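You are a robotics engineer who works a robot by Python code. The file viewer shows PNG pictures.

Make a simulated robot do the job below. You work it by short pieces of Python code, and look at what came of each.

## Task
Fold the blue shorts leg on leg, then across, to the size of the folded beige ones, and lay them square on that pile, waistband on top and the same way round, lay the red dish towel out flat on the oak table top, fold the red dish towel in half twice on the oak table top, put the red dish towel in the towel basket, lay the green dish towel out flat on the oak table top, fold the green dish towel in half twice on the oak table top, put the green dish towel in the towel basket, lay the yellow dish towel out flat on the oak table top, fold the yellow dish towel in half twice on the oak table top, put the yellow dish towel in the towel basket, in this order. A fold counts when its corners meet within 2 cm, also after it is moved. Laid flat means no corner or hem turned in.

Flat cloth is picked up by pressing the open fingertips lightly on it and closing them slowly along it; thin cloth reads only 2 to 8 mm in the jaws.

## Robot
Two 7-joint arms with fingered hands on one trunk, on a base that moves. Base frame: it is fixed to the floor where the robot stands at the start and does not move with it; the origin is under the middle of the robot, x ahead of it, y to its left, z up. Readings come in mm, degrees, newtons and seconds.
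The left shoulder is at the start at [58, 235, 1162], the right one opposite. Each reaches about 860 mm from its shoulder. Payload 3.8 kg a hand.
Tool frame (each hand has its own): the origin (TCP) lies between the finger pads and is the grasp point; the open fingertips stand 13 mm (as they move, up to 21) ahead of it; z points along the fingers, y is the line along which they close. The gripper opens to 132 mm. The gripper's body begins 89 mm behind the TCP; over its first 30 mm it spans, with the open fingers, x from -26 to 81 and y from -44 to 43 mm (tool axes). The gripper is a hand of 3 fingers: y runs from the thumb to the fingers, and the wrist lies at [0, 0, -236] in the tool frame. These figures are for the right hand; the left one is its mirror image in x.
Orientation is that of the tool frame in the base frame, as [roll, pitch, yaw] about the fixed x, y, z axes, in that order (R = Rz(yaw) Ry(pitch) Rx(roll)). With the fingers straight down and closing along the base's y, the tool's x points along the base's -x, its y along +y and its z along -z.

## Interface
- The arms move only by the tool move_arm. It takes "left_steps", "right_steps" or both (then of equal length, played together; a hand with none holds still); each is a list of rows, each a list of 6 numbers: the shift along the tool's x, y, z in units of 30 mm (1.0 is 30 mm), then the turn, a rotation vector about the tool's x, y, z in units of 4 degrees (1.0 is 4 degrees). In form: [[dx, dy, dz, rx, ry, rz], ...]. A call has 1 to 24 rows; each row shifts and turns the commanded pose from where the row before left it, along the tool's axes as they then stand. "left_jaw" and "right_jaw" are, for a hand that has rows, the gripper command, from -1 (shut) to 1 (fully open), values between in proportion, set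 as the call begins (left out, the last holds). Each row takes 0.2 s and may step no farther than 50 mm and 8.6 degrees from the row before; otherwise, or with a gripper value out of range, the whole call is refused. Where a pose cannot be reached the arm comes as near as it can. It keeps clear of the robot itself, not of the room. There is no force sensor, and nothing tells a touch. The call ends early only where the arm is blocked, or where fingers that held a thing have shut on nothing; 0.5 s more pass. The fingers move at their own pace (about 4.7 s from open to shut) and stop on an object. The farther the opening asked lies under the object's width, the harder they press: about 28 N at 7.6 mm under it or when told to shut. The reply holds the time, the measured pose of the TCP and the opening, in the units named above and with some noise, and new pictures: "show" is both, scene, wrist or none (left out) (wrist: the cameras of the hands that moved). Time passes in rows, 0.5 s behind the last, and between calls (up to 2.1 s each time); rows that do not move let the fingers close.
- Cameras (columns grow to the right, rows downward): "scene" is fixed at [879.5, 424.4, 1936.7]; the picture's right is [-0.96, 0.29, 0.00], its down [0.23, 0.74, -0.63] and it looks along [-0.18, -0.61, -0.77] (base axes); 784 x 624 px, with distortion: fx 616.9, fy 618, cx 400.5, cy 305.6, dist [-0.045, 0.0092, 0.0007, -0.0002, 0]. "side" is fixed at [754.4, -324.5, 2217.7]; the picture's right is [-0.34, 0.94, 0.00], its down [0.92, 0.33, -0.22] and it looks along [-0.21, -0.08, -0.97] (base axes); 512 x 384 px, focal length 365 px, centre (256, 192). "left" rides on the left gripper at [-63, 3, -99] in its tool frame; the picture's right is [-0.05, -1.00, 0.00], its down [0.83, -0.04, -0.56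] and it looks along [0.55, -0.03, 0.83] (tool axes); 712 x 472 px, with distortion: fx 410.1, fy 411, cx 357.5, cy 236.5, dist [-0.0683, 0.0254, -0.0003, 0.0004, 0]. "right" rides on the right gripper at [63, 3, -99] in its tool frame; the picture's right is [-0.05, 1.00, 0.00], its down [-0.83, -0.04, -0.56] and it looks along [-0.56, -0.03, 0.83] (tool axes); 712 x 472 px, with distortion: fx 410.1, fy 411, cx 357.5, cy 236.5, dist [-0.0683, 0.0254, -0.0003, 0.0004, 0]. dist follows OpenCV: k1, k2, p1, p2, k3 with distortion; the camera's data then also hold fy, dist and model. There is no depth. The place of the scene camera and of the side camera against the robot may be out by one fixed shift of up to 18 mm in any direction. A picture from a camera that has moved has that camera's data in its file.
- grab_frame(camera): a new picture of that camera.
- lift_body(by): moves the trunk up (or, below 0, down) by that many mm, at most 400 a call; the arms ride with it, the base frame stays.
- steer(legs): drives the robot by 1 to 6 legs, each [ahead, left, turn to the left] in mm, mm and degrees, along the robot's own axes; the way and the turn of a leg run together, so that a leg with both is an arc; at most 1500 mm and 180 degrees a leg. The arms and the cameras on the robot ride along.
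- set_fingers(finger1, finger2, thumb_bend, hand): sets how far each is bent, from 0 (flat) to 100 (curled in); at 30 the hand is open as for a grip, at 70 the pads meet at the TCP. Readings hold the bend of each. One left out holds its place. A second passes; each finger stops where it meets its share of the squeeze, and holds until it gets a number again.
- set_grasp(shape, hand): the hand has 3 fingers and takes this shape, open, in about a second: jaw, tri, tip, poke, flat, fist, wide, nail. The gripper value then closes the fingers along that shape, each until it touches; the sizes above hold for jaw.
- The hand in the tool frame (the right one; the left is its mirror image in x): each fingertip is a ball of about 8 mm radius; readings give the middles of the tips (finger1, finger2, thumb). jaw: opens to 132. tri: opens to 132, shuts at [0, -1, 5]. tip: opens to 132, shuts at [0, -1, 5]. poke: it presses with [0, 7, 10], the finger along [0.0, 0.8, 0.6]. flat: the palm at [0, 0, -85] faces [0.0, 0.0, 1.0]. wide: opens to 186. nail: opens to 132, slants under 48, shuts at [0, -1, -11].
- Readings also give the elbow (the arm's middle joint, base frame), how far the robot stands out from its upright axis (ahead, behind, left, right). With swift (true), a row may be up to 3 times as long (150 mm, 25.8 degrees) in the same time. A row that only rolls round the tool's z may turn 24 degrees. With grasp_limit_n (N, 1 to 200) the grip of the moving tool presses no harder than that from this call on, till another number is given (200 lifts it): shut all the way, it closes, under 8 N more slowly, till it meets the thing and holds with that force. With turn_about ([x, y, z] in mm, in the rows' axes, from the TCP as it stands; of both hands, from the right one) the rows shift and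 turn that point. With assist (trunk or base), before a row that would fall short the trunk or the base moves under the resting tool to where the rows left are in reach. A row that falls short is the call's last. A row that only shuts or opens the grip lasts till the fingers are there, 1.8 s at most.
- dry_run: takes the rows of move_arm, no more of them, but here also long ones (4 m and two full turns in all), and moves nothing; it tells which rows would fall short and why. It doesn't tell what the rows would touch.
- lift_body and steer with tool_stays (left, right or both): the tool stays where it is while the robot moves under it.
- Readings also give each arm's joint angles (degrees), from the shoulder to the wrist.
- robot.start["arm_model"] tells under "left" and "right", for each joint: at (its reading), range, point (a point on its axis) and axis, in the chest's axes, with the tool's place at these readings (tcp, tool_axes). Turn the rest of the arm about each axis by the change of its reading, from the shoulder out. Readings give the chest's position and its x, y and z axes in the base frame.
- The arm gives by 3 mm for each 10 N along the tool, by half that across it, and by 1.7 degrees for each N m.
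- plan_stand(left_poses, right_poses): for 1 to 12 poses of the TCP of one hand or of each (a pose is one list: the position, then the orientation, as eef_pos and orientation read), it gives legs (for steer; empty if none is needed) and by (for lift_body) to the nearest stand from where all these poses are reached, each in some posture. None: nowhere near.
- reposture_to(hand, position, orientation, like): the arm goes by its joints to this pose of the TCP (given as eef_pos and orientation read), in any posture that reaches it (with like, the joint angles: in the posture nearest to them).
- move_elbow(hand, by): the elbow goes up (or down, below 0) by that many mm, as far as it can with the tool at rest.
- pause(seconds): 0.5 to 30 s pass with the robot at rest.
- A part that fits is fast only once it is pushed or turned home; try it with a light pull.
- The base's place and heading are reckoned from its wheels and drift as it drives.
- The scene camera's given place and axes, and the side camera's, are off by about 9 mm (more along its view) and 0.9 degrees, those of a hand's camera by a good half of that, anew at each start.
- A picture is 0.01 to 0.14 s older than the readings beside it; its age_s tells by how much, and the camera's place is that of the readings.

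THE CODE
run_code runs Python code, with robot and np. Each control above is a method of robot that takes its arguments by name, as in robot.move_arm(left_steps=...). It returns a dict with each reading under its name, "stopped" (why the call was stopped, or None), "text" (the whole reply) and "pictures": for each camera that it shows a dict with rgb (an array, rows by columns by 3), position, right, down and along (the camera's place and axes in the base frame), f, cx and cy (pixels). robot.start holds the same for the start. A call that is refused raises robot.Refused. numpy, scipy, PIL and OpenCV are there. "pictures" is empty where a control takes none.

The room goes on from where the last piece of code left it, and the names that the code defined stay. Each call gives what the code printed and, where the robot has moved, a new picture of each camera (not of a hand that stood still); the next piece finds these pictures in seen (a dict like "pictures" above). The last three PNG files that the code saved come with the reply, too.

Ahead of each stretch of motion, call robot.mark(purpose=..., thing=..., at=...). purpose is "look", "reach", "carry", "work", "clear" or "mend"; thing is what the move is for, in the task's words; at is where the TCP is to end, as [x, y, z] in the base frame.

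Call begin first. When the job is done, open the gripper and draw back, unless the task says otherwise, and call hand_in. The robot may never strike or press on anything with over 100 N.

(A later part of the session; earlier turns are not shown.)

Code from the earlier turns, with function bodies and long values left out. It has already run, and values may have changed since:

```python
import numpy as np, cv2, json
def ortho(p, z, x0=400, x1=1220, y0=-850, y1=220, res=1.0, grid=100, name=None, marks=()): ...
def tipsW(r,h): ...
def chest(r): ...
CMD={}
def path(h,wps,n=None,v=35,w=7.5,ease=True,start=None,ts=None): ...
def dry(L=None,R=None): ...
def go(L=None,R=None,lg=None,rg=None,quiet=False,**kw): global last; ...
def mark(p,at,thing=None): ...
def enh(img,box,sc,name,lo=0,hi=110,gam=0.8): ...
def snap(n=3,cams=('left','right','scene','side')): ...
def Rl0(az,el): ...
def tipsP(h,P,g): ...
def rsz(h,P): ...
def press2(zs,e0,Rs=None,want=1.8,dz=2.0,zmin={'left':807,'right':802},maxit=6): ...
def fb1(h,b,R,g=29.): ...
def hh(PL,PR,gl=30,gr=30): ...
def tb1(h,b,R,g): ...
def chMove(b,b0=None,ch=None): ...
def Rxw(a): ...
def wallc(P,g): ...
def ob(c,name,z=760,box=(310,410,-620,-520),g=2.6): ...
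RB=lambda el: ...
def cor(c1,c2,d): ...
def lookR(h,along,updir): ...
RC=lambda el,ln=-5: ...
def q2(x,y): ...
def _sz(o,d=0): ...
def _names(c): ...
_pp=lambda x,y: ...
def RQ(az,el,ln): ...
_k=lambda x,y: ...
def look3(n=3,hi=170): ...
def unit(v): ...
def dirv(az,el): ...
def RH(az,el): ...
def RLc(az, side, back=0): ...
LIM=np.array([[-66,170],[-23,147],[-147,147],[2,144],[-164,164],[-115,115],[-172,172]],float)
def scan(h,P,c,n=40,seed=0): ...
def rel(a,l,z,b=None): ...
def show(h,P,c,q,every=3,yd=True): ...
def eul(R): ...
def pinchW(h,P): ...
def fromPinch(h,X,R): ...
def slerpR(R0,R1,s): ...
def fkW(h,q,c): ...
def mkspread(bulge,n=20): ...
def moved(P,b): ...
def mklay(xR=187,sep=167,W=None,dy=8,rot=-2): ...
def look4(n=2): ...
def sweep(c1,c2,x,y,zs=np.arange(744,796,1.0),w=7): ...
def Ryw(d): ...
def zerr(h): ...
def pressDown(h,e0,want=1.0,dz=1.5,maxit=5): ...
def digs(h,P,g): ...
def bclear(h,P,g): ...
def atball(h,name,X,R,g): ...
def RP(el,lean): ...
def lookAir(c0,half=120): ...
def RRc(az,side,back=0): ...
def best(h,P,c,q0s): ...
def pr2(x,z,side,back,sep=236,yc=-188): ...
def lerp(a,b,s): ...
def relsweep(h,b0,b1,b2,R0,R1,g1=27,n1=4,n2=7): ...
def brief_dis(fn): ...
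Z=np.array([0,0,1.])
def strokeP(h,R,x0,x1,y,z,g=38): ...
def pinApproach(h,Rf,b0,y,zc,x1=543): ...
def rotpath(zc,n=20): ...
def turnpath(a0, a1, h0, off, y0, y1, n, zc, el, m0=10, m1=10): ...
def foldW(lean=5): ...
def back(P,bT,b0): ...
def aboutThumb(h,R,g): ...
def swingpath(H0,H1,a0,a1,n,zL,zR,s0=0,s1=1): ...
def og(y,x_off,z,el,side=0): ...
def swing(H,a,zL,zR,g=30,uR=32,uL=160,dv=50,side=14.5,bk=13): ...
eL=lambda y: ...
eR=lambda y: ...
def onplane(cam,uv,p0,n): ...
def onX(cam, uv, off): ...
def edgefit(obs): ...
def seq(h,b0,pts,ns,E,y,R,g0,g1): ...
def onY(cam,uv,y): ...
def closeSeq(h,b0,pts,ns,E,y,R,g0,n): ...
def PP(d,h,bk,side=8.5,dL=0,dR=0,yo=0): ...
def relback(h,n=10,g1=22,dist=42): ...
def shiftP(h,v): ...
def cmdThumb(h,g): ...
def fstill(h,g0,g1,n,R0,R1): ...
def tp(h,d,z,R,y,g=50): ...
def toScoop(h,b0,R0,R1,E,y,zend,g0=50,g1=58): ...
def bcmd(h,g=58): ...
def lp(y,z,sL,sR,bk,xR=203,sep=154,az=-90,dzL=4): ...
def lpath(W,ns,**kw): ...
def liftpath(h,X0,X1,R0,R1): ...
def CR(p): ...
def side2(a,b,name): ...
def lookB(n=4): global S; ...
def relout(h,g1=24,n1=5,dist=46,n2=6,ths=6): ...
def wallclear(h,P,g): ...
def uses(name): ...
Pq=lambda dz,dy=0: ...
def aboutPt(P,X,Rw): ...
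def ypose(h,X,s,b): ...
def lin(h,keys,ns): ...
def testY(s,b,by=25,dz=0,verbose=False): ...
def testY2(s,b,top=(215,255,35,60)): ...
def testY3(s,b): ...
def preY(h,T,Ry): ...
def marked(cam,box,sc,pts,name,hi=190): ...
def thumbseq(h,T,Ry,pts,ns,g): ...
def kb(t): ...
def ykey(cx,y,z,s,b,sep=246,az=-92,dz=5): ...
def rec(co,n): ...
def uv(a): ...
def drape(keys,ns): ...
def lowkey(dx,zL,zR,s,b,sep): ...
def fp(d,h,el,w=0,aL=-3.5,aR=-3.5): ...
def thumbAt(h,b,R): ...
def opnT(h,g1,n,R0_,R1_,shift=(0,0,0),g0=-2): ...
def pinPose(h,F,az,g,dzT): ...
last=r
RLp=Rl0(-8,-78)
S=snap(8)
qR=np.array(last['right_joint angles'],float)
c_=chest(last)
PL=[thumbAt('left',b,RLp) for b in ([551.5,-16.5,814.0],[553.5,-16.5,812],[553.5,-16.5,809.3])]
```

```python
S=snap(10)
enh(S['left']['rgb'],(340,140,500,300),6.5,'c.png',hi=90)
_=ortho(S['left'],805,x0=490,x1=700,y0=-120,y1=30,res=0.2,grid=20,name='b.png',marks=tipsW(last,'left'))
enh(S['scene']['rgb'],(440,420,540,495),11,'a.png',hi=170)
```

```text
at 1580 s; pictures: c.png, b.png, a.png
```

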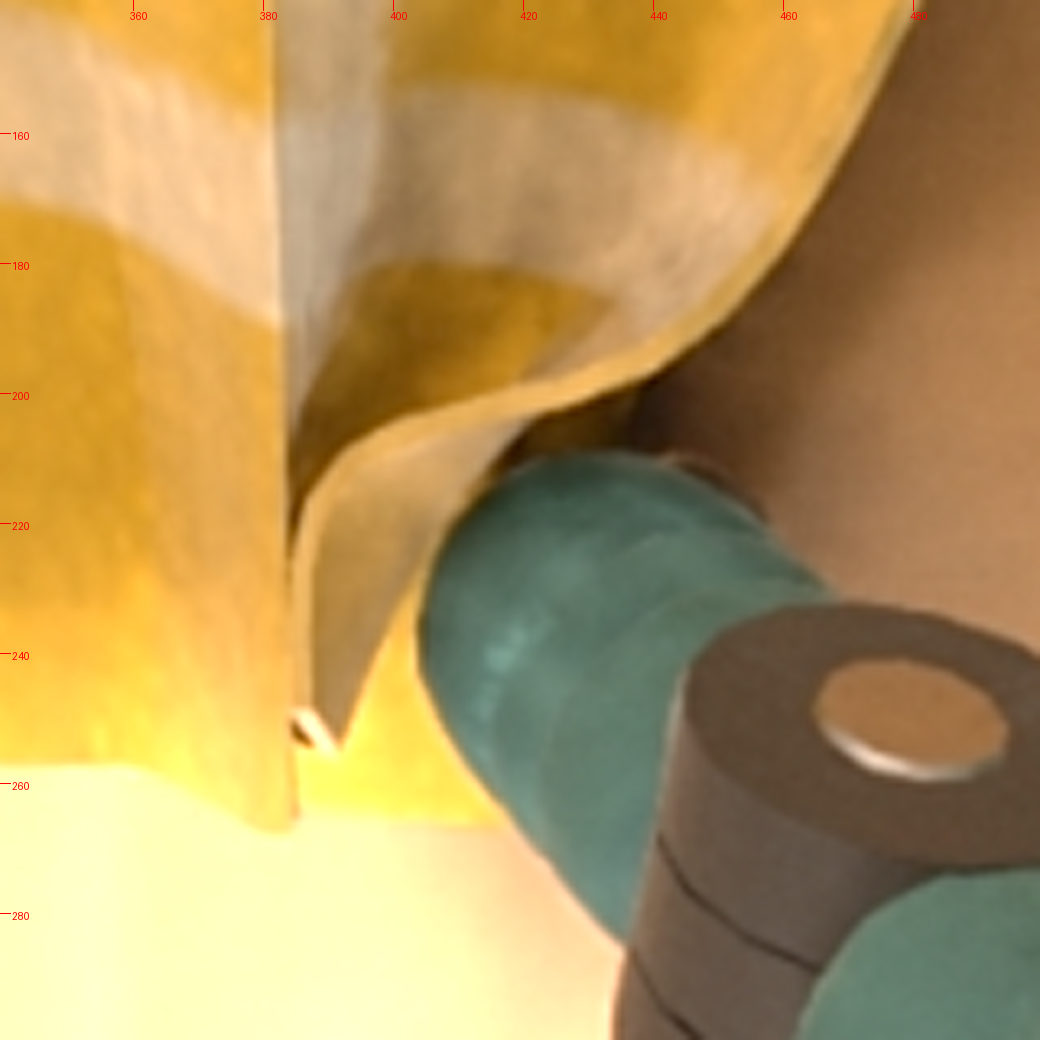

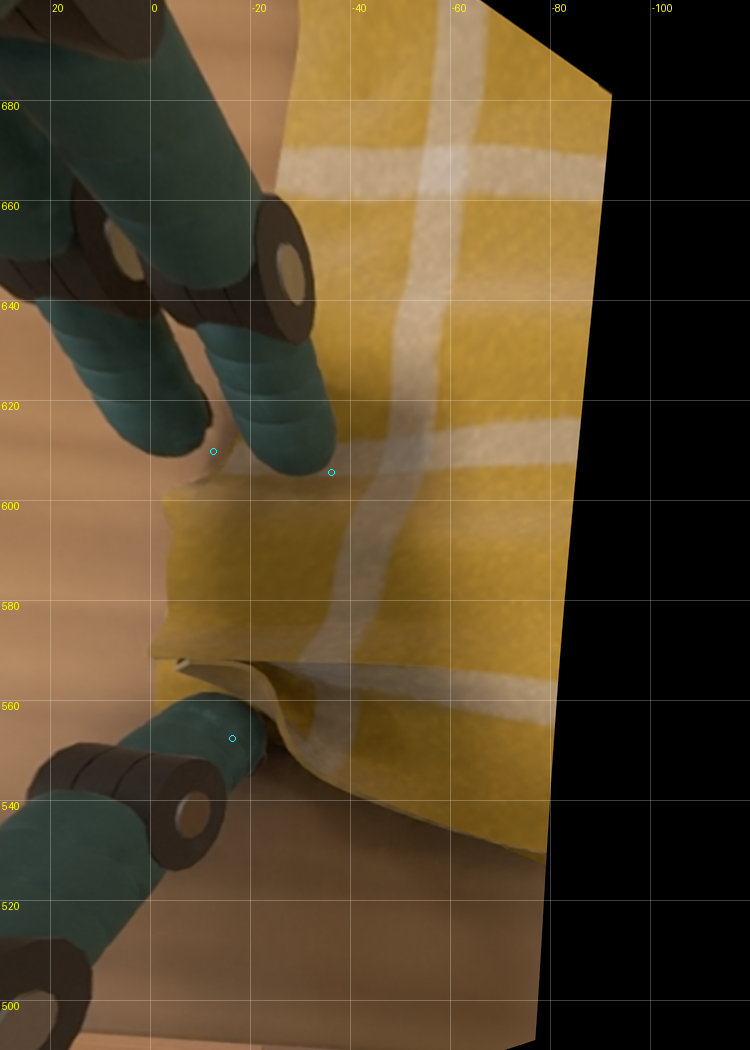

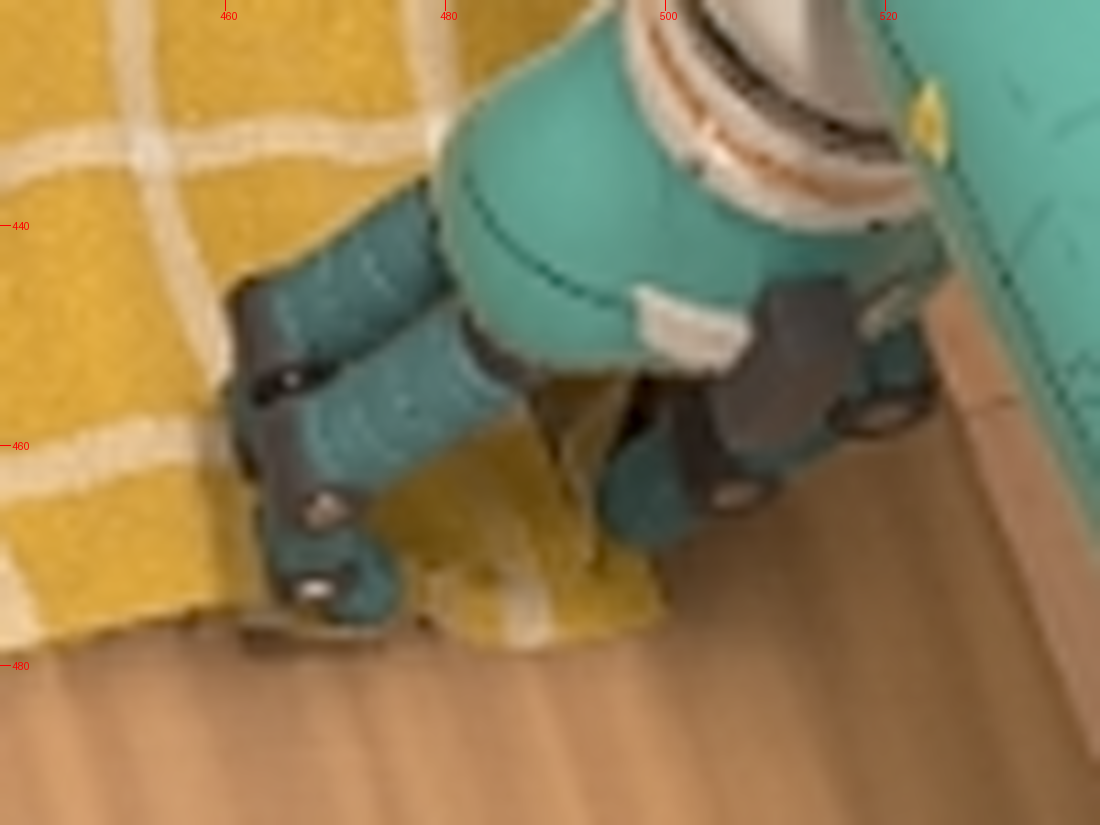

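```python
PL=path('left',[thumbAt('left',[528.5,-13.5,810.0],RLp)],n=6)
go(PL,None,quiet=True)
print(tipsW(last,'left').round(1))
```

```text
err left [ 0.7 -0.5  2.8] [-0.2  0.1 -0.1] gap 40.6 tipz [822.1 822.1 812.8]
[[582.5 -33.6 822.1]
 [586.5 -10.  822.1]
 [529.2 -14.  812.8]]
at 1581 s; pictures: scene, left, side
```

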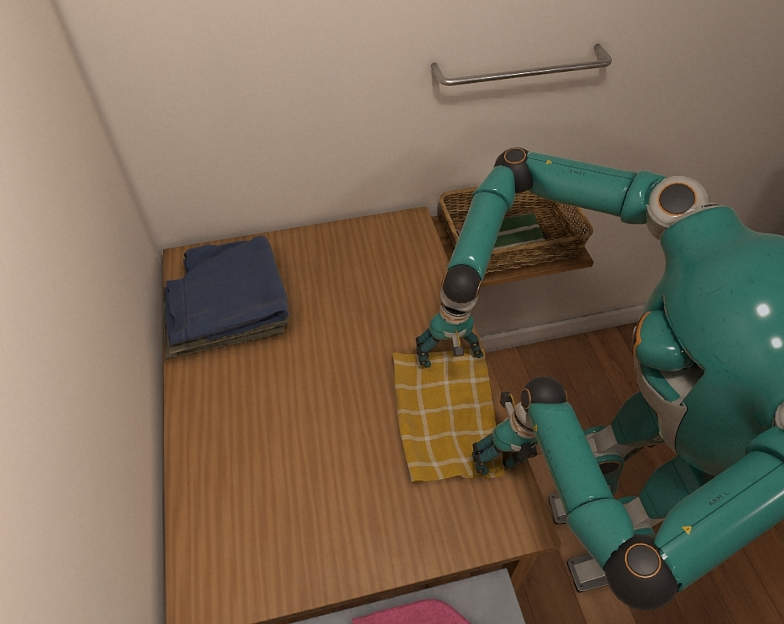

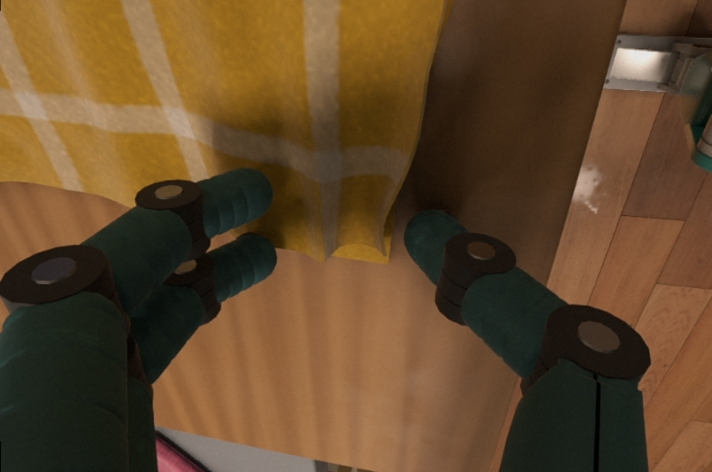

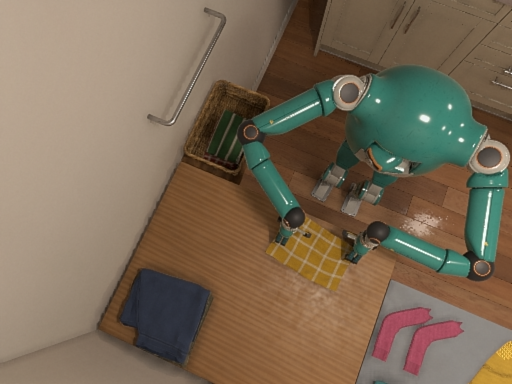

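```python
S=snap(10)
enh(S['left']['rgb'],(220,40,560,330),3.3,'c.png',hi=130)
_=ortho(S['left'],806,x0=490,x1=700,y0=-120,y1=30,res=0.2,grid=20,name='b.png',marks=tipsW(last,'left'))
enh(S['scene']['rgb'],(400,410,540,495),8,'a.png',hi=170)
```

```text
at 1581 s; pictures: c.png, b.png, a.png
```

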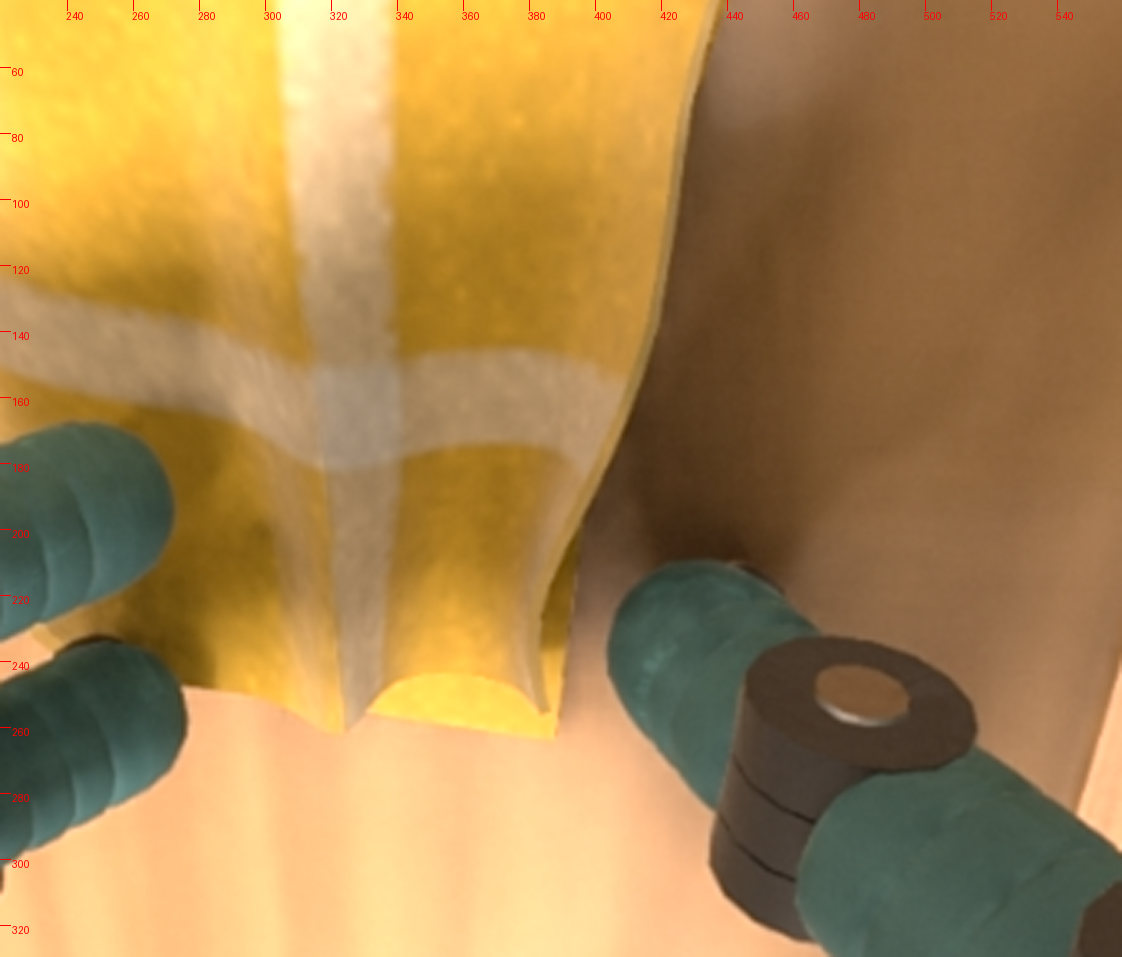

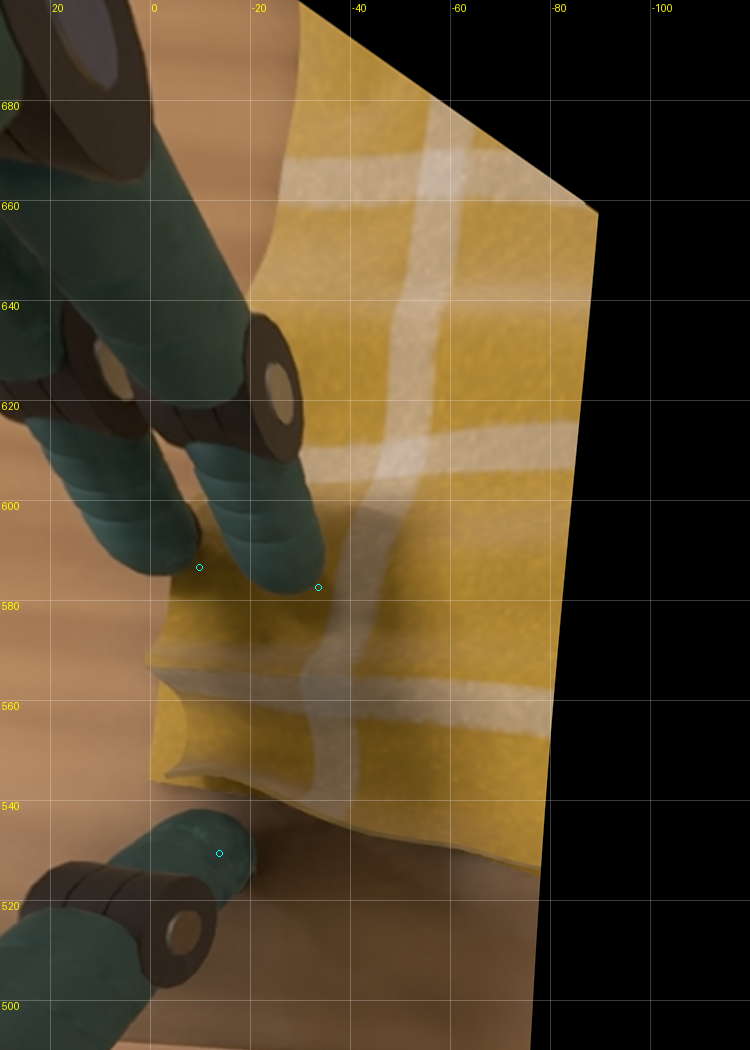

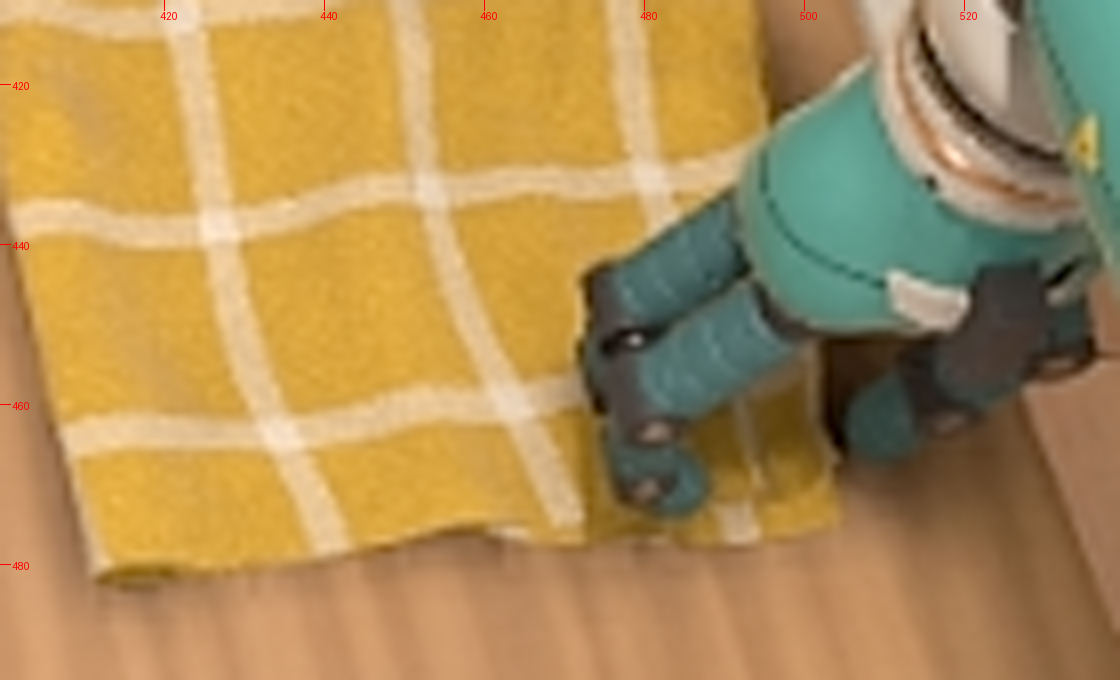

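```python
qL=np.array(last['left_joint angles'],float); qR=np.array(last['right_joint angles'],float)
def sw2(H,a,zL,zR,oL,oR,uR,uL,dv,g=30):
    u,v=uv(a); H=np.array([H[0],H[1],0.])
    return tb1('left',H+u*uL-v*dv+Z*zL,RLc(*oL),g),tb1('right',H+u*uR-v*dv+Z*zR,RRc(*oR),g)
H0=(544,0); H1=(452,-105)
def swP(oL0,oR0,oL1,oR1,n=10,uR=25,uL=170,dv=48):
    PL=[];PR=[]
    for i in range(n+1):
        s=i/n
        a_,b_=sw2(lerp(H0,H1,s*s),-9+96*s,812,806,lerp(oL0,oL1,s),lerp(oR0,oR1,s),uR,uL,dv); PL.append(a_);PR.append(b_)
    return PL,PR
res_=[]
for azL in(-70,-45,-20):
  for sL in(14,24):
    for bL in(14,22):
      for azR in(-60,-30,0):
        for sR in(14,24):
          for bR in(14,26):
            PL,PR=swP((azL,sL,bL),(azR,sR,bR),(-3,14.5,20),(-3,14.5,20),n=4)
            a_,b_=sw2(H0,-9,812,806,(azL,sL,bL),(azR,sR,bR),12,155,22)
            res_.append((min(hh(PL+[a_],PR+[b_],30,30)),azL,sL,bL,azR,sR,bR))
res_.sort(reverse=True); print(res_[:25]); print(sum(r_[0]>=8 for r_ in res_))
```

```text
[(30, -20, 24, 22, -30, 24, 26), (30, -20, 24, 22, -30, 24, 14), (30, -20, 24, 22, -30, 14, 26), (30, -20, 24, 22, -30, 14, 14), (30, -20, 24, 22, -60, 24, 26), (30, -20, 24, 22, -60, 24, 14), (30, -20, 24, 22, -60, 14, 26), (30, -20, 24, 22, -60, 14, 14), (30, -20, 24, 14, -30, 24, 26), (30, -20, 24, 14, -30, 24, 14), (30, -20, 24, 14, -30, 14, 26), (30, -20, 24, 14, -30, 14, 14), (30, -20, 24, 14, -60, 24, 26), (30, -20, 24, 14, -60, 24, 14), (30, -20, 24, 14, -60, 14, 26), (30, -20, 24, 14, -60, 14, 14), (30, -20, 14, 22, -30, 24, 26), (30, -20, 14, 22, -30, 24, 14), (30, -20, 14, 22, -30, 14, 26), (30, -20, 14, 22, -60, 24, 26), (30, -20, 14, 22, -60, 24, 14), (30, -20, 14, 22, -60, 14, 26), (30, -20, 14, 22, -60, 14, 14), (30, -20, 14, 14, -30, 24, 26), (30, -20, 14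, 14, -30, 24, 14)]
144
at 1581 s; pictures: none, as the robot has not moved
```

```python
oL0,oR0,oL1,oR1=(-12,14.5,20),(-15,14.5,22),(-3,14.5,20),(-3,14.5,20)
PL,PR=swP(oL0,oR0,oL1,oR1,n=10); a_,b_=sw2(H0,-9,812,806,oL0,oR0,12,155,22)
print(hh([a_]+PL,[b_]+PR,30,30)); print(tipsP('left',a_,30).round(),tipsP('right',b_,30).round())
for bb in [(-7,4,-5),(10,10,-5)]:
    c_=chMove(bb); print(bb)
    o_=show('left',[a_]*6+PL,c_,qL,every=3,yd=False); o_=show('right',[b_]*6+PR,c_,qR,every=3,yd=False)
print(LIM)
```

```text
[16, 18, 29, 42, 48, 52, 59, 52, 43, 36, 32, 30]
[[733. -66. 830.]
 [739. -44. 825.]
 [693. -46. 812.]] [[596. -23. 826.]
 [592. -46. 820.]
 [552. -24. 806.]]
(-7, 4, -5)
l 2 3.5 [ 97.  10. -64.  11.  88. -57.   7.] el [ 368.  126. 1096.] tcp [714. -49. 824.] 694 (726, 850, 771)
l 5 3.5 [ 97.  10. -65.  11.  89. -57.   7.] el [ 368.  126. 1096.] tcp [714. -49. 824.] 694 (726, 850, 771)
l 8 11.8 [ 97.  12. -69.  11.  94. -55.   6.] el [ 373.  140. 1095.] tcp [736. -24. 824.] 725 (753, 864, 797)
l 11 0.2 [ 91.  34. -74.  48.  89. -55.  27.] el [ 386.  268. 1095.] tcp [704.  42. 824.] 770 (804, 993, 855)
l 14 0.1 [ 87.  52. -78.  85.  76. -53.  54.] el [ 362.  366. 1112.] tcp [614.  72. 824.] 767 (813, 1089, 876)
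l 16 0.1 [ 86.  58. -80. 107.  64. -56.  75.] el [ 349.  394. 1117.] tcp [529.  62. 824.] 737 (796, 1118, 860)
r 2 0.0 [ 86.  33. -73.  86.  55. -67.  83.] el [ 326. -323. 1069.] tcp [571. -30. 819.] 319 (348, 399, 671)
r 5 0.0 [ 86.  33. -73.  86.  55. -67.  83.] el [ 326. -323. 1069.] tcp [571. -30. 819.] 319 (348, 399, 671)
r 8 0.1 [ 86.  34. -72.  82.  59. -63.  75.] el [ 325. -332. 1072.] tcp [593. -53. 819.] 310 (338, 389, 645)
r 11 0.2 [ 86.  35. -72.  81.  62. -62.  70.] el [ 324. -336. 1073.] tcp [590. -52. 819.] 306 (334, 386, 640)
r 14 0.1 [ 84.  40. -72.  90.  62. -63.  70.] el [ 313. -365. 1074.] tcp [559. -65. 818.] 277 (306, 356, 619)
r 16 0.1 [ 82.  46. -72. 100.  61. -63.  71.] el [ 296. -398. 1076.] tcp [522. -85. 818.] 244 (274, 322, 594)
(10, 10, -5)
l 2 0.2 [ 94.  17. -66.  30.  83. -58.  20.] el [ 396.  177. 1086.] tcp [714. -49. 824.] 694 (726, 902, 770)
l 5 0.2 [ 94.  17. -66.  30.  83. -58.  20.] el [ 396.  177. 1086.] tcp [714. -49. 824.] 694 (726, 902, 770)
l 8 1.8 [ 97.  11. -64.  11.  89. -58.   7.] el [ 388.  141. 1096.] tcp [736. -24. 824.] 726 (753, 866, 795)
l 11 0.2 [ 88.  36. -68.  56.  81. -58.  32.] el [ 398.  289. 1084.] tcp [704.  42. 824.] 770 (804, 1015, 855)
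l 14 0.1 [ 82.  52. -71.  90.  71. -58.  57.] el [ 372.  379. 1090.] tcp [614.  72. 824.] 767 (813, 1103, 876)
l 16 0.0 [ 79.  56. -72. 110.  60. -62.  76.] el [ 358.  404. 1089.] tcp [529.  62. 824.] 737 (796, 1128, 860)
r 2 0.0 [ 86.  35. -73.  91.  54. -68.  86.] el [ 339. -330. 1068.] tcp [571. -30. 819.] 312 (342, 393, 671)
r 5 0.0 [ 86.  35. -73.  91.  54. -68.  86.] el [ 339. -330. 1068.] tcp [571. -30. 819.] 312 (342, 393, 671)
r 8 0.1 [ 85.  37. -73.  87.  58. -64.  78.] el [ 337. -341. 1073.] tcp [593. -53. 819.] 301 (330, 382, 645)
r 11 0.0 [ 85.  38. -72.  87.  61. -63.  73.] el [ 336. -344. 1074.] tcp [590. -52. 819.] 298 (327, 378, 639)
r 14 0.0 [ 84.  43. -73.  95.  61. -63.  72.] el [ 324. -372. 1075.] tcp [559. -65. 818.] 270 (300, 350, 619)
r 16 0.1 [ 81.  49. -73. 105.  60. -63.  74.] el [ 306. -403. 1078.] tcp [522. -85. 818.] 239 (268, 317, 594)
[[ -66.  170.]
 [ -23.  147.]
 [-147.  147.]
 [   2.  144.]
 [-164.  164.]
 [-115.  115.]
 [-172.  172.]]
at 1581 s; pictures: none, as the robot has not moved
```

```python
oL0,oR0,oL1,oR1=(-14,14.5,14),(-18,14.5,16),(-3,14.5,13),(-3,14.5,13)
PL,PR=swP(oL0,oR0,oL1,oR1,n=10); a_,b_=sw2(H0,-9,812,806,oL0,oR0,12,155,22)
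print(hh([a_]+PL,[b_]+PR,30,30)); print(tipsP('left',a_,30).round(),tipsP('right',b_,30).round())
c_=chest(last)
o_=show('left',[a_]*3+PL,c_,qL,every=3,yd=False); o_=show('right',[b_]*3+PR,c_,qR,every=3,yd=False)
print(dry(path('left',[a_],n=6)+PL,path('right',[b_],n=6)+PR))
```

```text
[20, 21, 33, 46, 57, 61, 61, 51, 43, 36, 32, 30]
[[734. -68. 826.]
 [741. -46. 820.]
 [693. -46. 812.]] [[597. -26. 821.]
 [592. -49. 816.]
 [552. -24. 806.]]
l 2 0.1 [ 86.  41. -70.  78.  78. -63.  48.] el [ 517.  272. 1083.] tcp [715. -50. 822.] 695 (728, 1004, 767)
l 5 0.0 [ 85.  42. -69.  75.  80. -63.  45.] el [ 516.  280. 1084.] tcp [737. -25. 822.] 727 (757, 1012, 792)
l 8 0.2 [ 80.  55. -69.  90.  78. -62.  51.] el [ 493.  351. 1091.] tcp [705.  41. 822.] 771 (806, 1082, 853)
l 11 0.0 [ 75.  65. -69. 114.  70. -62.  70.] el [ 461.  408. 1101.] tcp [615.  71. 822.] 767 (814, 1137, 876)
l 13 0.1 [ 72.  67. -70. 131.  59. -67.  88.] el [ 451.  418. 1093.] tcp [531.  62. 822.] 738 (795, 1146, 860)
r 2 0.0 [ 85.  32. -75. 107.  53. -77. 102.] el [ 430. -359. 1058.] tcp [572. -31. 817.] 287 (322, 368, 669)
r 5 0.1 [ 85.  36. -74. 104.  57. -72.  93.] el [ 425. -377. 1065.] tcp [594. -54. 816.] 268 (303, 350, 643)
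r 8 0.0 [ 85.  37. -74. 103.  60. -71.  87.] el [ 424. -381. 1067.] tcp [592. -53. 816.] 265 (299, 346, 638)
r 11 0.0 [ 83.  41. -74. 110.  61. -70.  85.] el [ 414. -403. 1068.] tcp [560. -66. 816.] 241 (277, 323, 618)
r 13 0.0 [ 81.  46. -75. 119.  60. -70.  86.] el [ 398. -430. 1070.] tcp [523. -85. 816.] 213 (251, 295, 594)
every row is in reach
True
at 1581 s; pictures: scene, side
```

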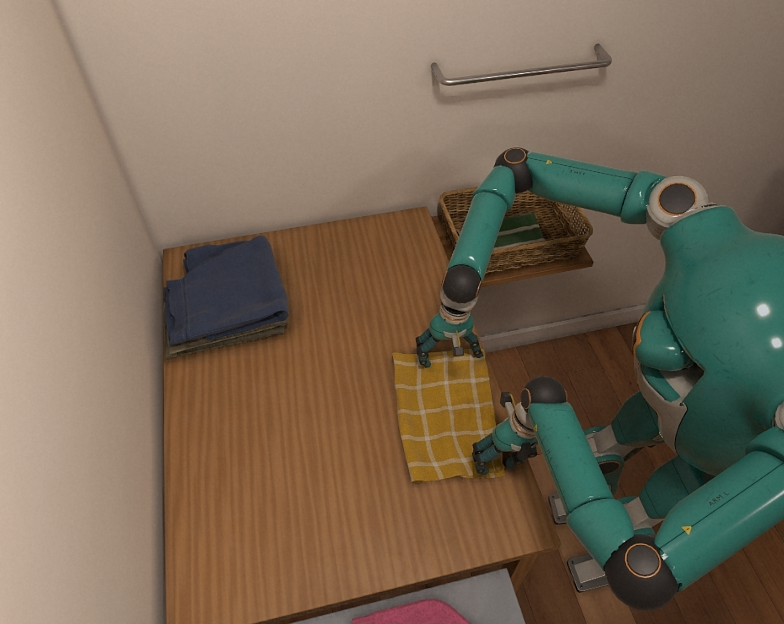

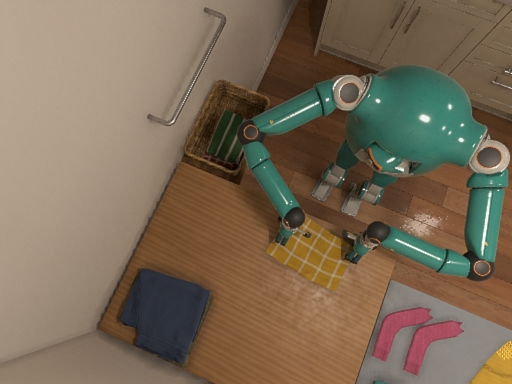

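```python
RLa=RLc(*oL0); RRa=RRc(*oR0)
pl0,Rl_0=CMD['left']; pr0,Rr_0=CMD['right']
TLh=tb1('left',[697,-49,846],RLa,30); TRh=tb1('right',[549,-22,842],RRa,30)
PL=path('left',[(pl0+[-3,0,28],Rl_0),(pl0+[45,-3,60],slerpR(Rl_0,RLa,0.4)),TLh],n=14,ts=np.cumsum([3,3,5.]))+[TLh]*3
PR=path('right',[(pr0+[0,0,22],Rr_0),(pr0+[6,55,55],slerpR(Rr_0,RRa,0.35)),TRh],n=17,ts=np.cumsum([3,4,8.]))
print(rsz('left',PL),rsz('right',PR)); print(hh(PL,PR,40,70))
if dry(PL,PR):
    mark('reach',tb1('right',[549,-22,807],RRa,30)[0])
    go(PL[:3],PR[:3],quiet=True)
    go(PL[3:],PR[3:],lg=30,rg=30)
    print(tipsW(last,'left').round(1),tipsW(last,'right').round(1))
```

```text
([4, 8, 8, 8, 12, 19, 20, 17, 17, 19, 21, 23, 25, 14, 0, 0, 0], [0.0, 0.0, 0.0, 0.0, 1.8, 1.9, 1.9, 1.8, 1.7, 1.7, 1.7, 1.7, 1.7, 0.9, 0.0, 0.0, 0.0]) ([3, 7, 7, 7, 12, 17, 19, 17, 17, 19, 20, 22, 24, 25, 27, 29, 15], [0.0, 0.0, 0.0, 0.5, 1.6, 1.6, 1.6, 1.6, 1.5, 1.5, 1.5, 1.5, 1.5, 1.5, 1.5, 1.5, 0.8])
[102, 102, 102, 102, 98, 86, 70, 56, 43, 34, 32, 43, 52, 45, 36, 15, 8]
every row is in reach
  err left [-0.3  0.5 -0.1] [-0.1  0.1 -0.1] gap 40.6 tipz [838.5 838.5 827.5]
  err right [-0.8  0.4  0.4] [0.3 0.2 0.1] gap 103.4 tipz [830.5 831.2 825.2]
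t 1585.3 stopped None base [118.6, -13.3, -8.1] chest [129.5, -14.7, 1146.9] trunk [-443.0, 39.0]
  left [717.7, -52.8, 856.4] [165.6, 14.0, 72.5] gap 30.8 q [ 88.  41. -68.  79.  79. -67.  48.] el [ 521.  271. 1097.]
  right [568.4, -29.0, 853.3] [163.4, -13.9, 76.2] gap 30.4 q [ 89.  34. -74. 110.  58. -79. 103.] el [ 438. -360. 1083.]
  err left [-0.5  0.3  0.4] [0.1 0.  0.1] gap 30.8 tipz [860.6 853.5 846.4]
  err right [-0.4  0.6  0.6] [-0.  -0.1  0.1] gap 30.4 tipz [858.4 852.6 842.9]
[[735.9 -70.9 860.6]
 [743.5 -48.  853.5]
 [696.2 -47.8 846.4]] [[592.1 -23.7 858.4]
 [588.2 -47.  852.6]
 [547.9 -21.4 842.9]]
at 1585 s; pictures: scene, right, left, side
```

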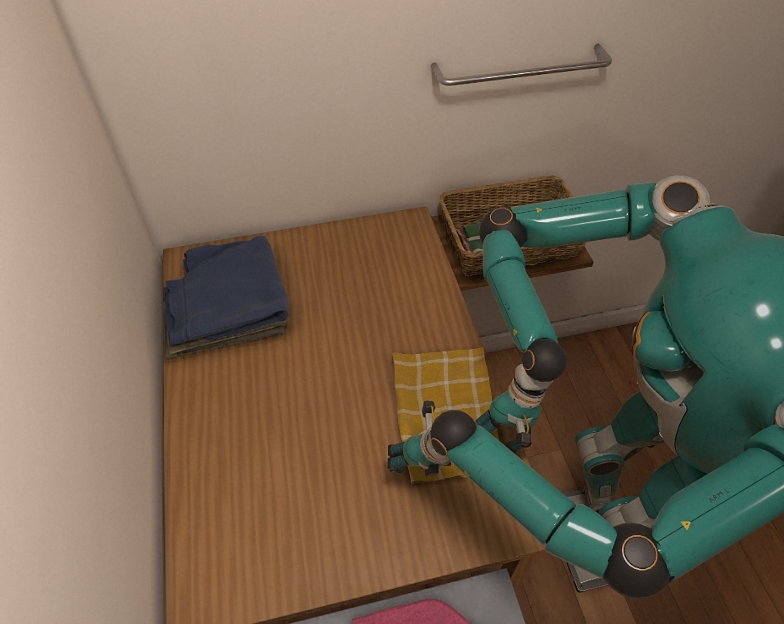

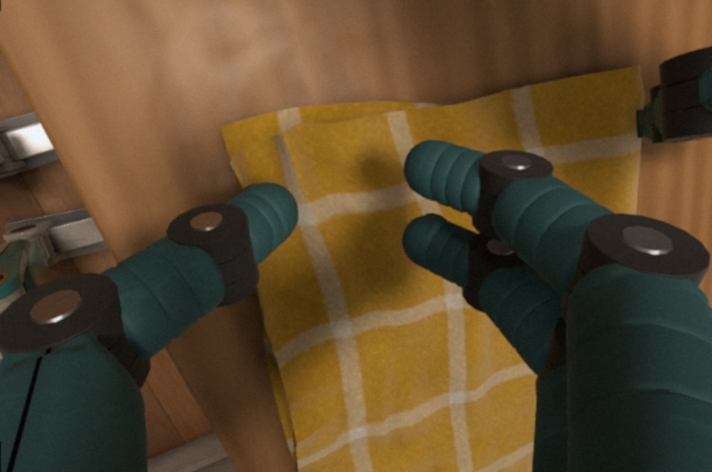

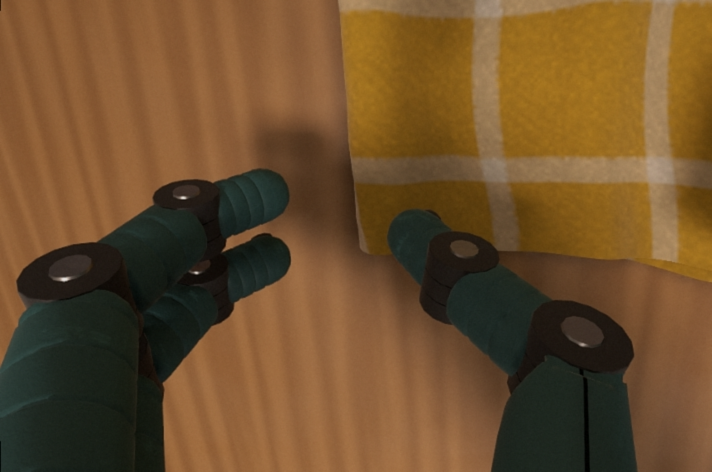

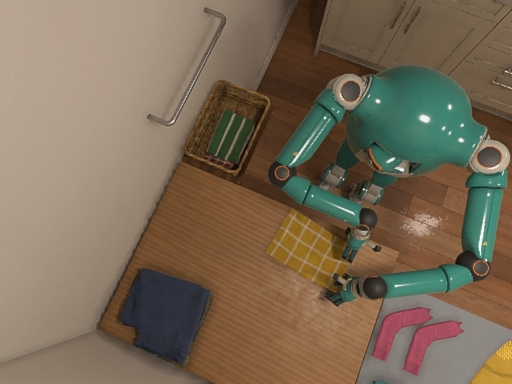

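```python
S=snap(8)
_=ortho(S['right'],801,x0=490,x1=680,y0=-140,y1=30,res=0.2,grid=20,name='a.png',marks=tipsW(last,'right'))
_=ortho(S['left'],807,x0=590,x1=780,y0=-130,y1=30,res=0.2,grid=20,name='b.png',marks=tipsW(last,'left'))
_=ortho(S['side'],805,x0=450,x1=770,y0=-350,y1=50,res=0.36,grid=50,name='c.png')
```

```text
at 1585 s; pictures: a.png, b.png, c.png
```

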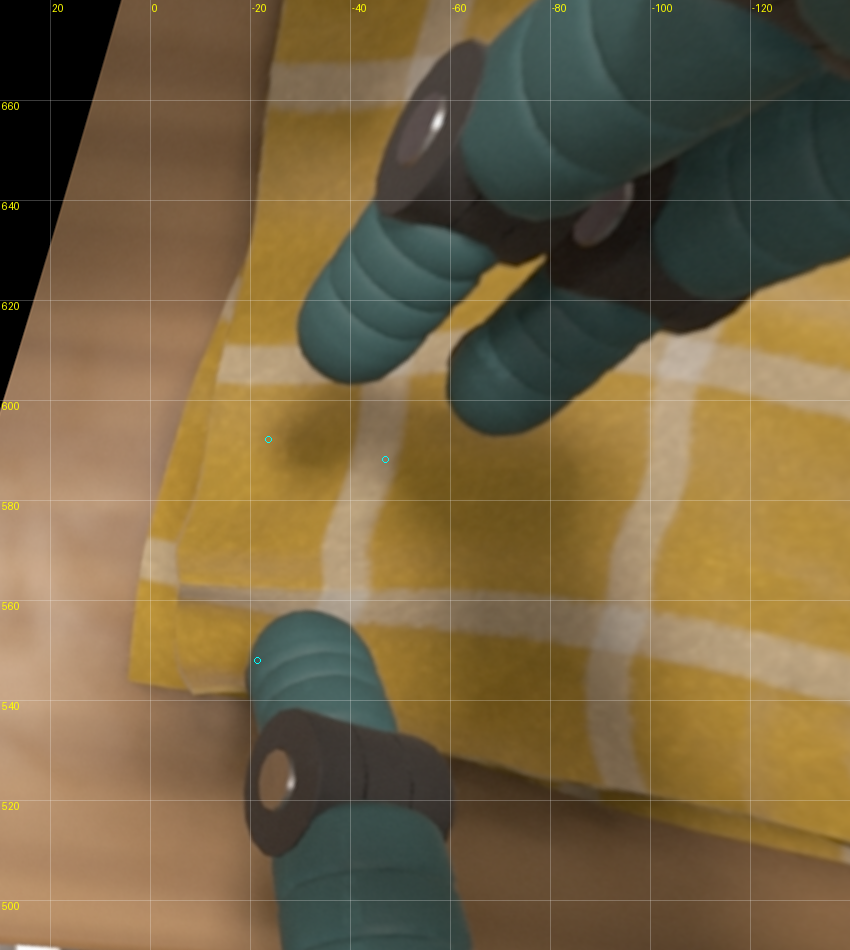

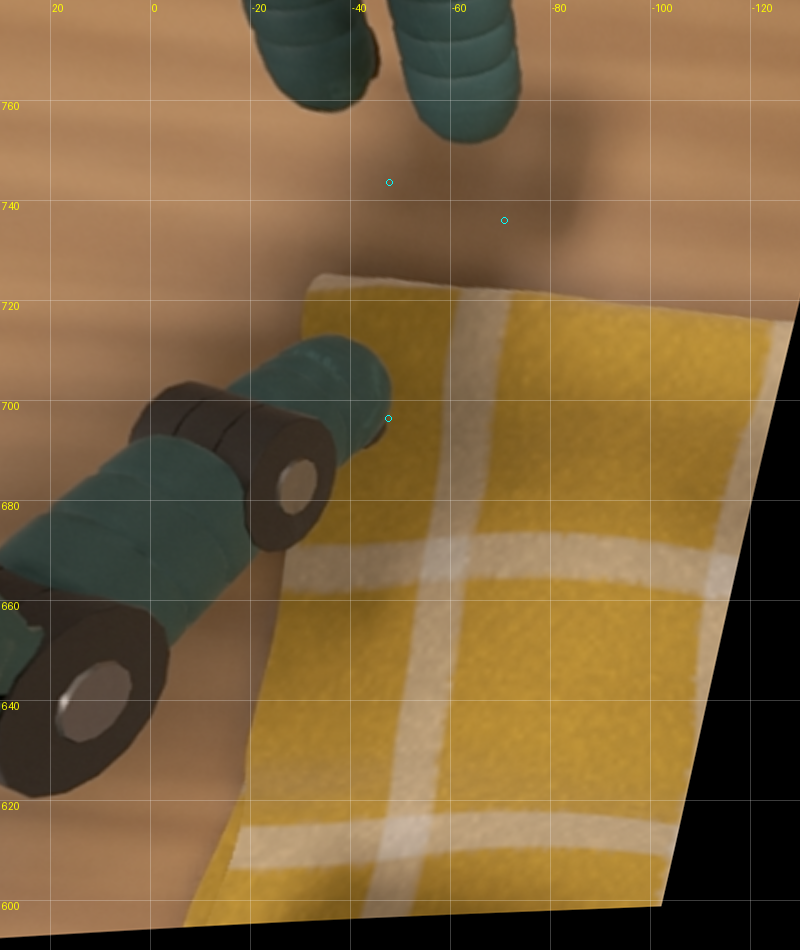

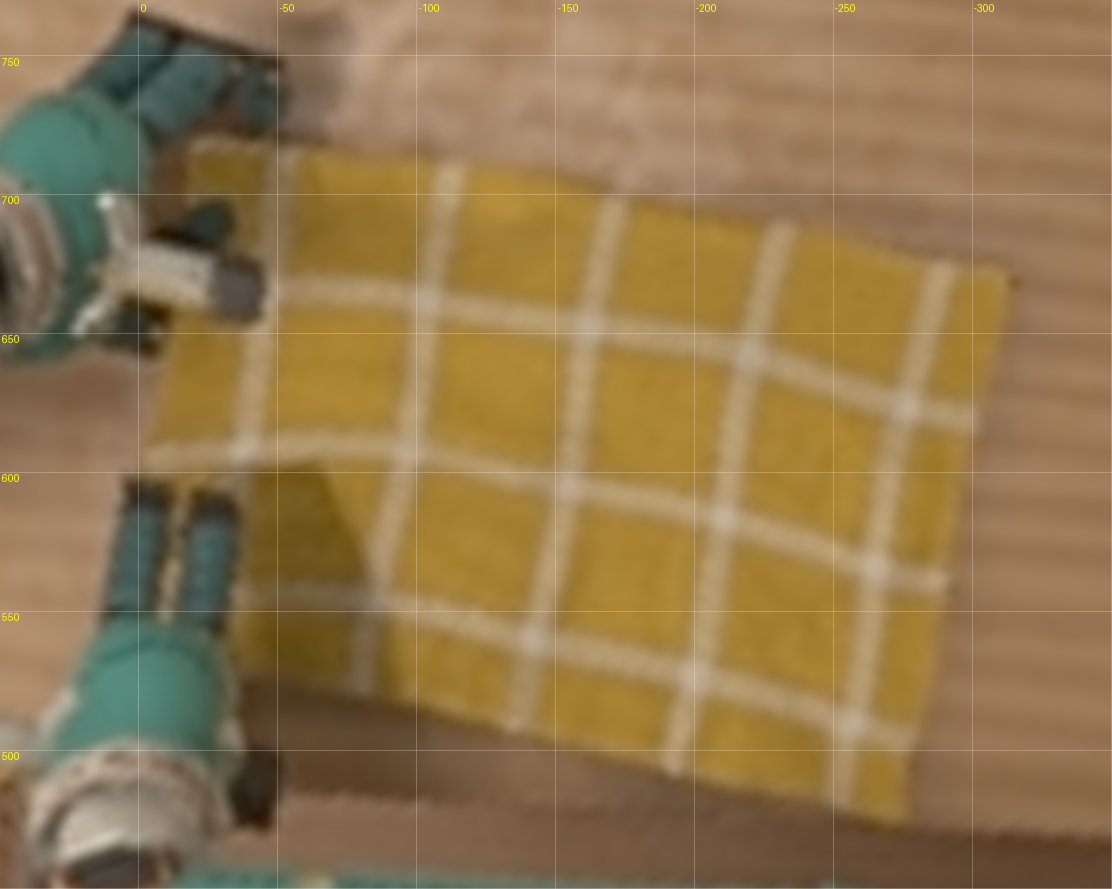

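```python
tL=np.array([702,-50,0.]); tR=np.array([552,-20,0.])
PL=path('left',[tb1('left',tL+Z*818.5,RLa,30)],n=4); PR=path('right',[tb1('right',tR+Z*813,RRa,30)],n=4)
print(hh(PL,PR,30,30))
go(PL,PR,quiet=True)
e0={h:zerr(h) for h in('left','right')}
press2({'left':CMD['left'][0][2]-7,'right':CMD['right'][0][2]-7},e0,Rs={'left':RLa,'right':RRa},want=2.0,dz=1.8)
print(tipsW(last,'left').round(1),tipsW(last,'right').round(1))
u_,v_=uv(-10)
PL=path('left',[(CMD['left'][0]+u_*4,RLa)],n=6); PR=path('right',[(CMD['right'][0]-u_*17,RRa)],n=6)
mark('work',PR[-1][0])
go(PL,PR,quiet=True)
print(tipsW(last,'left').round(1),tipsW(last,'right').round(1))
```

```text
[24, 25, 25, 26]
  err left [-0.6  0.4 -0.5] [0.1 0.1 0. ] gap 30.8 tipz [832.1 825.1 818.1]
  err right [-0.3  0.6  0.1] [ 0.  -0.1  0.2] gap 30.4 tipz [828.9 823.1 813.4]
  err left [-0.8  0.4  1.3] [0.  0.1 0. ] gap 30.8 tipz [827.  819.8 813.1]
  err right [-0.8  0.9  1.2] [ 0.  -0.1  0.2] gap 30.4 tipz [823.  817.2 807.4]
left 821.5 preload 1.8 tipz [827.  819.8 813.1]
right 816.7 preload 1.1 tipz [823.  817.2 807.4]
  err left [-1.1  0.6  1.6] [0.  0.2 0. ] gap 29.6 tipz [827.2 820.1 813.5]
  err right [-1.   0.7  2.4] [ 0.2 -0.   0.2] gap 29.6 tipz [823.1 817.2 807.5]
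left 821.5 preload 2.1 tipz [827.2 820.1 813.5]
right 815.6 preload 2.33 tipz [823.1 817.2 807.5]
[[740.3 -71.6 827.2]
 [747.9 -48.7 820.1]
 [701.3 -49.6 813.5]] [[594.5 -21.6 823.1]
 [590.6 -44.9 817.2]
 [551.5 -19.2 807.5]]
  err left [-1.7 -0.   2.5] [-0.   0.4  0.1] gap 30.4 tipz [828.1 820.9 812.9]
  err right [0.4 0.2 3. ] [ 0.1 -0.2  0.1] gap 29.6 tipz [823.7 817.9 808.3]
[[743.7 -72.8 828.1]
 [751.2 -50.  820.9]
 [702.9 -50.7 812.9]] [[579.1 -19.2 823.7]
 [575.2 -42.5 817.9]
 [535.7 -17.  808.3]]
at 1589 s; pictures: scene, right, left, side
```

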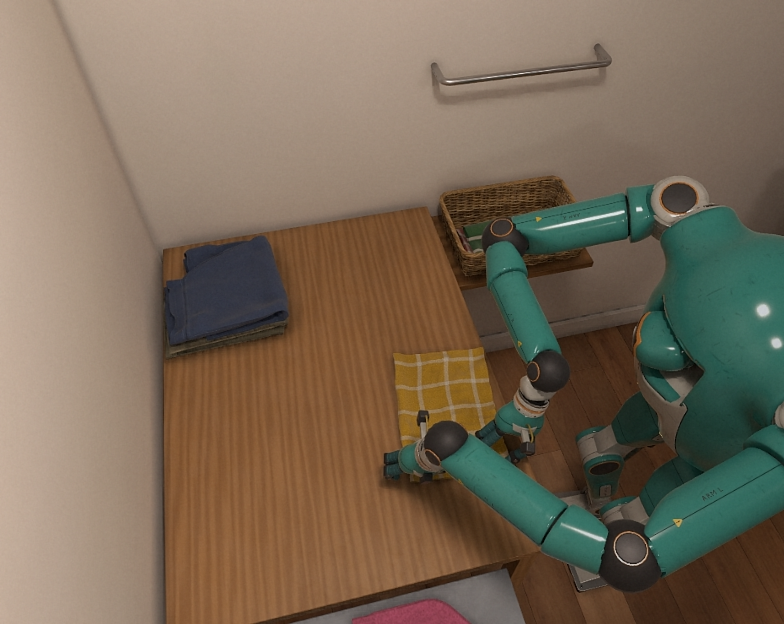

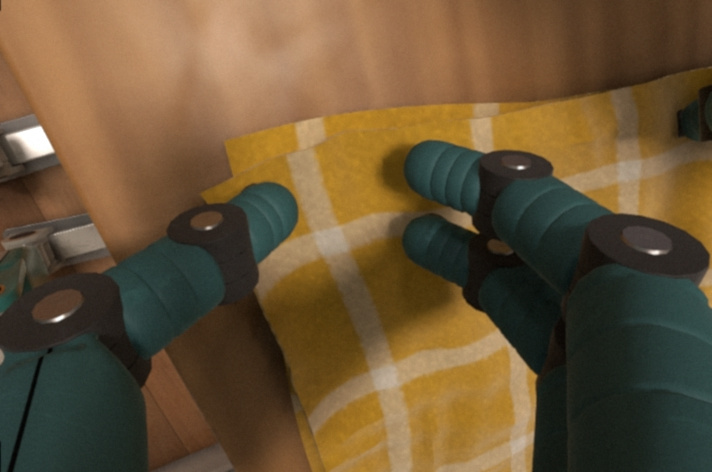

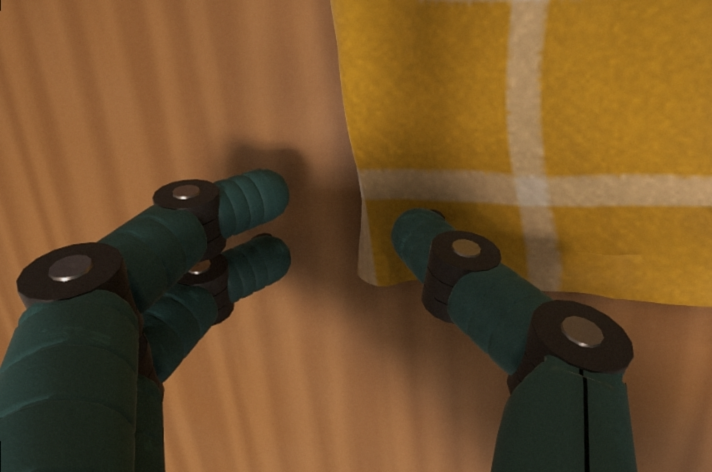

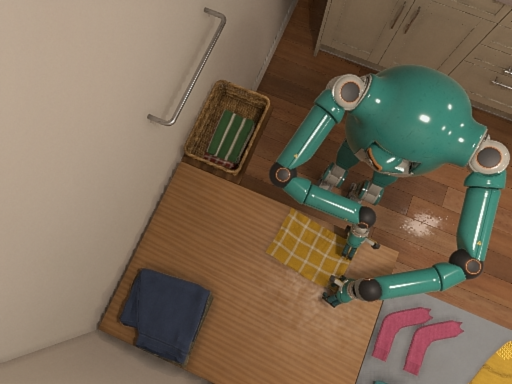

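```python
S=snap(8)
_=ortho(S['right'],801,x0=490,x1=700,y0=-140,y1=30,res=0.2,grid=20,name='a.png',marks=tipsW(last,'right'))
_=ortho(S['left'],807,x0=590,x1=780,y0=-130,y1=30,res=0.2,grid=20,name='b.png',marks=tipsW(last,'left'))
_=ortho(S['side'],805,x0=450,x1=770,y0=-350,y1=50,res=0.36,grid=50,name='c.png')
```

```text
at 1589 s; pictures: a.png, b.png, c.png
```

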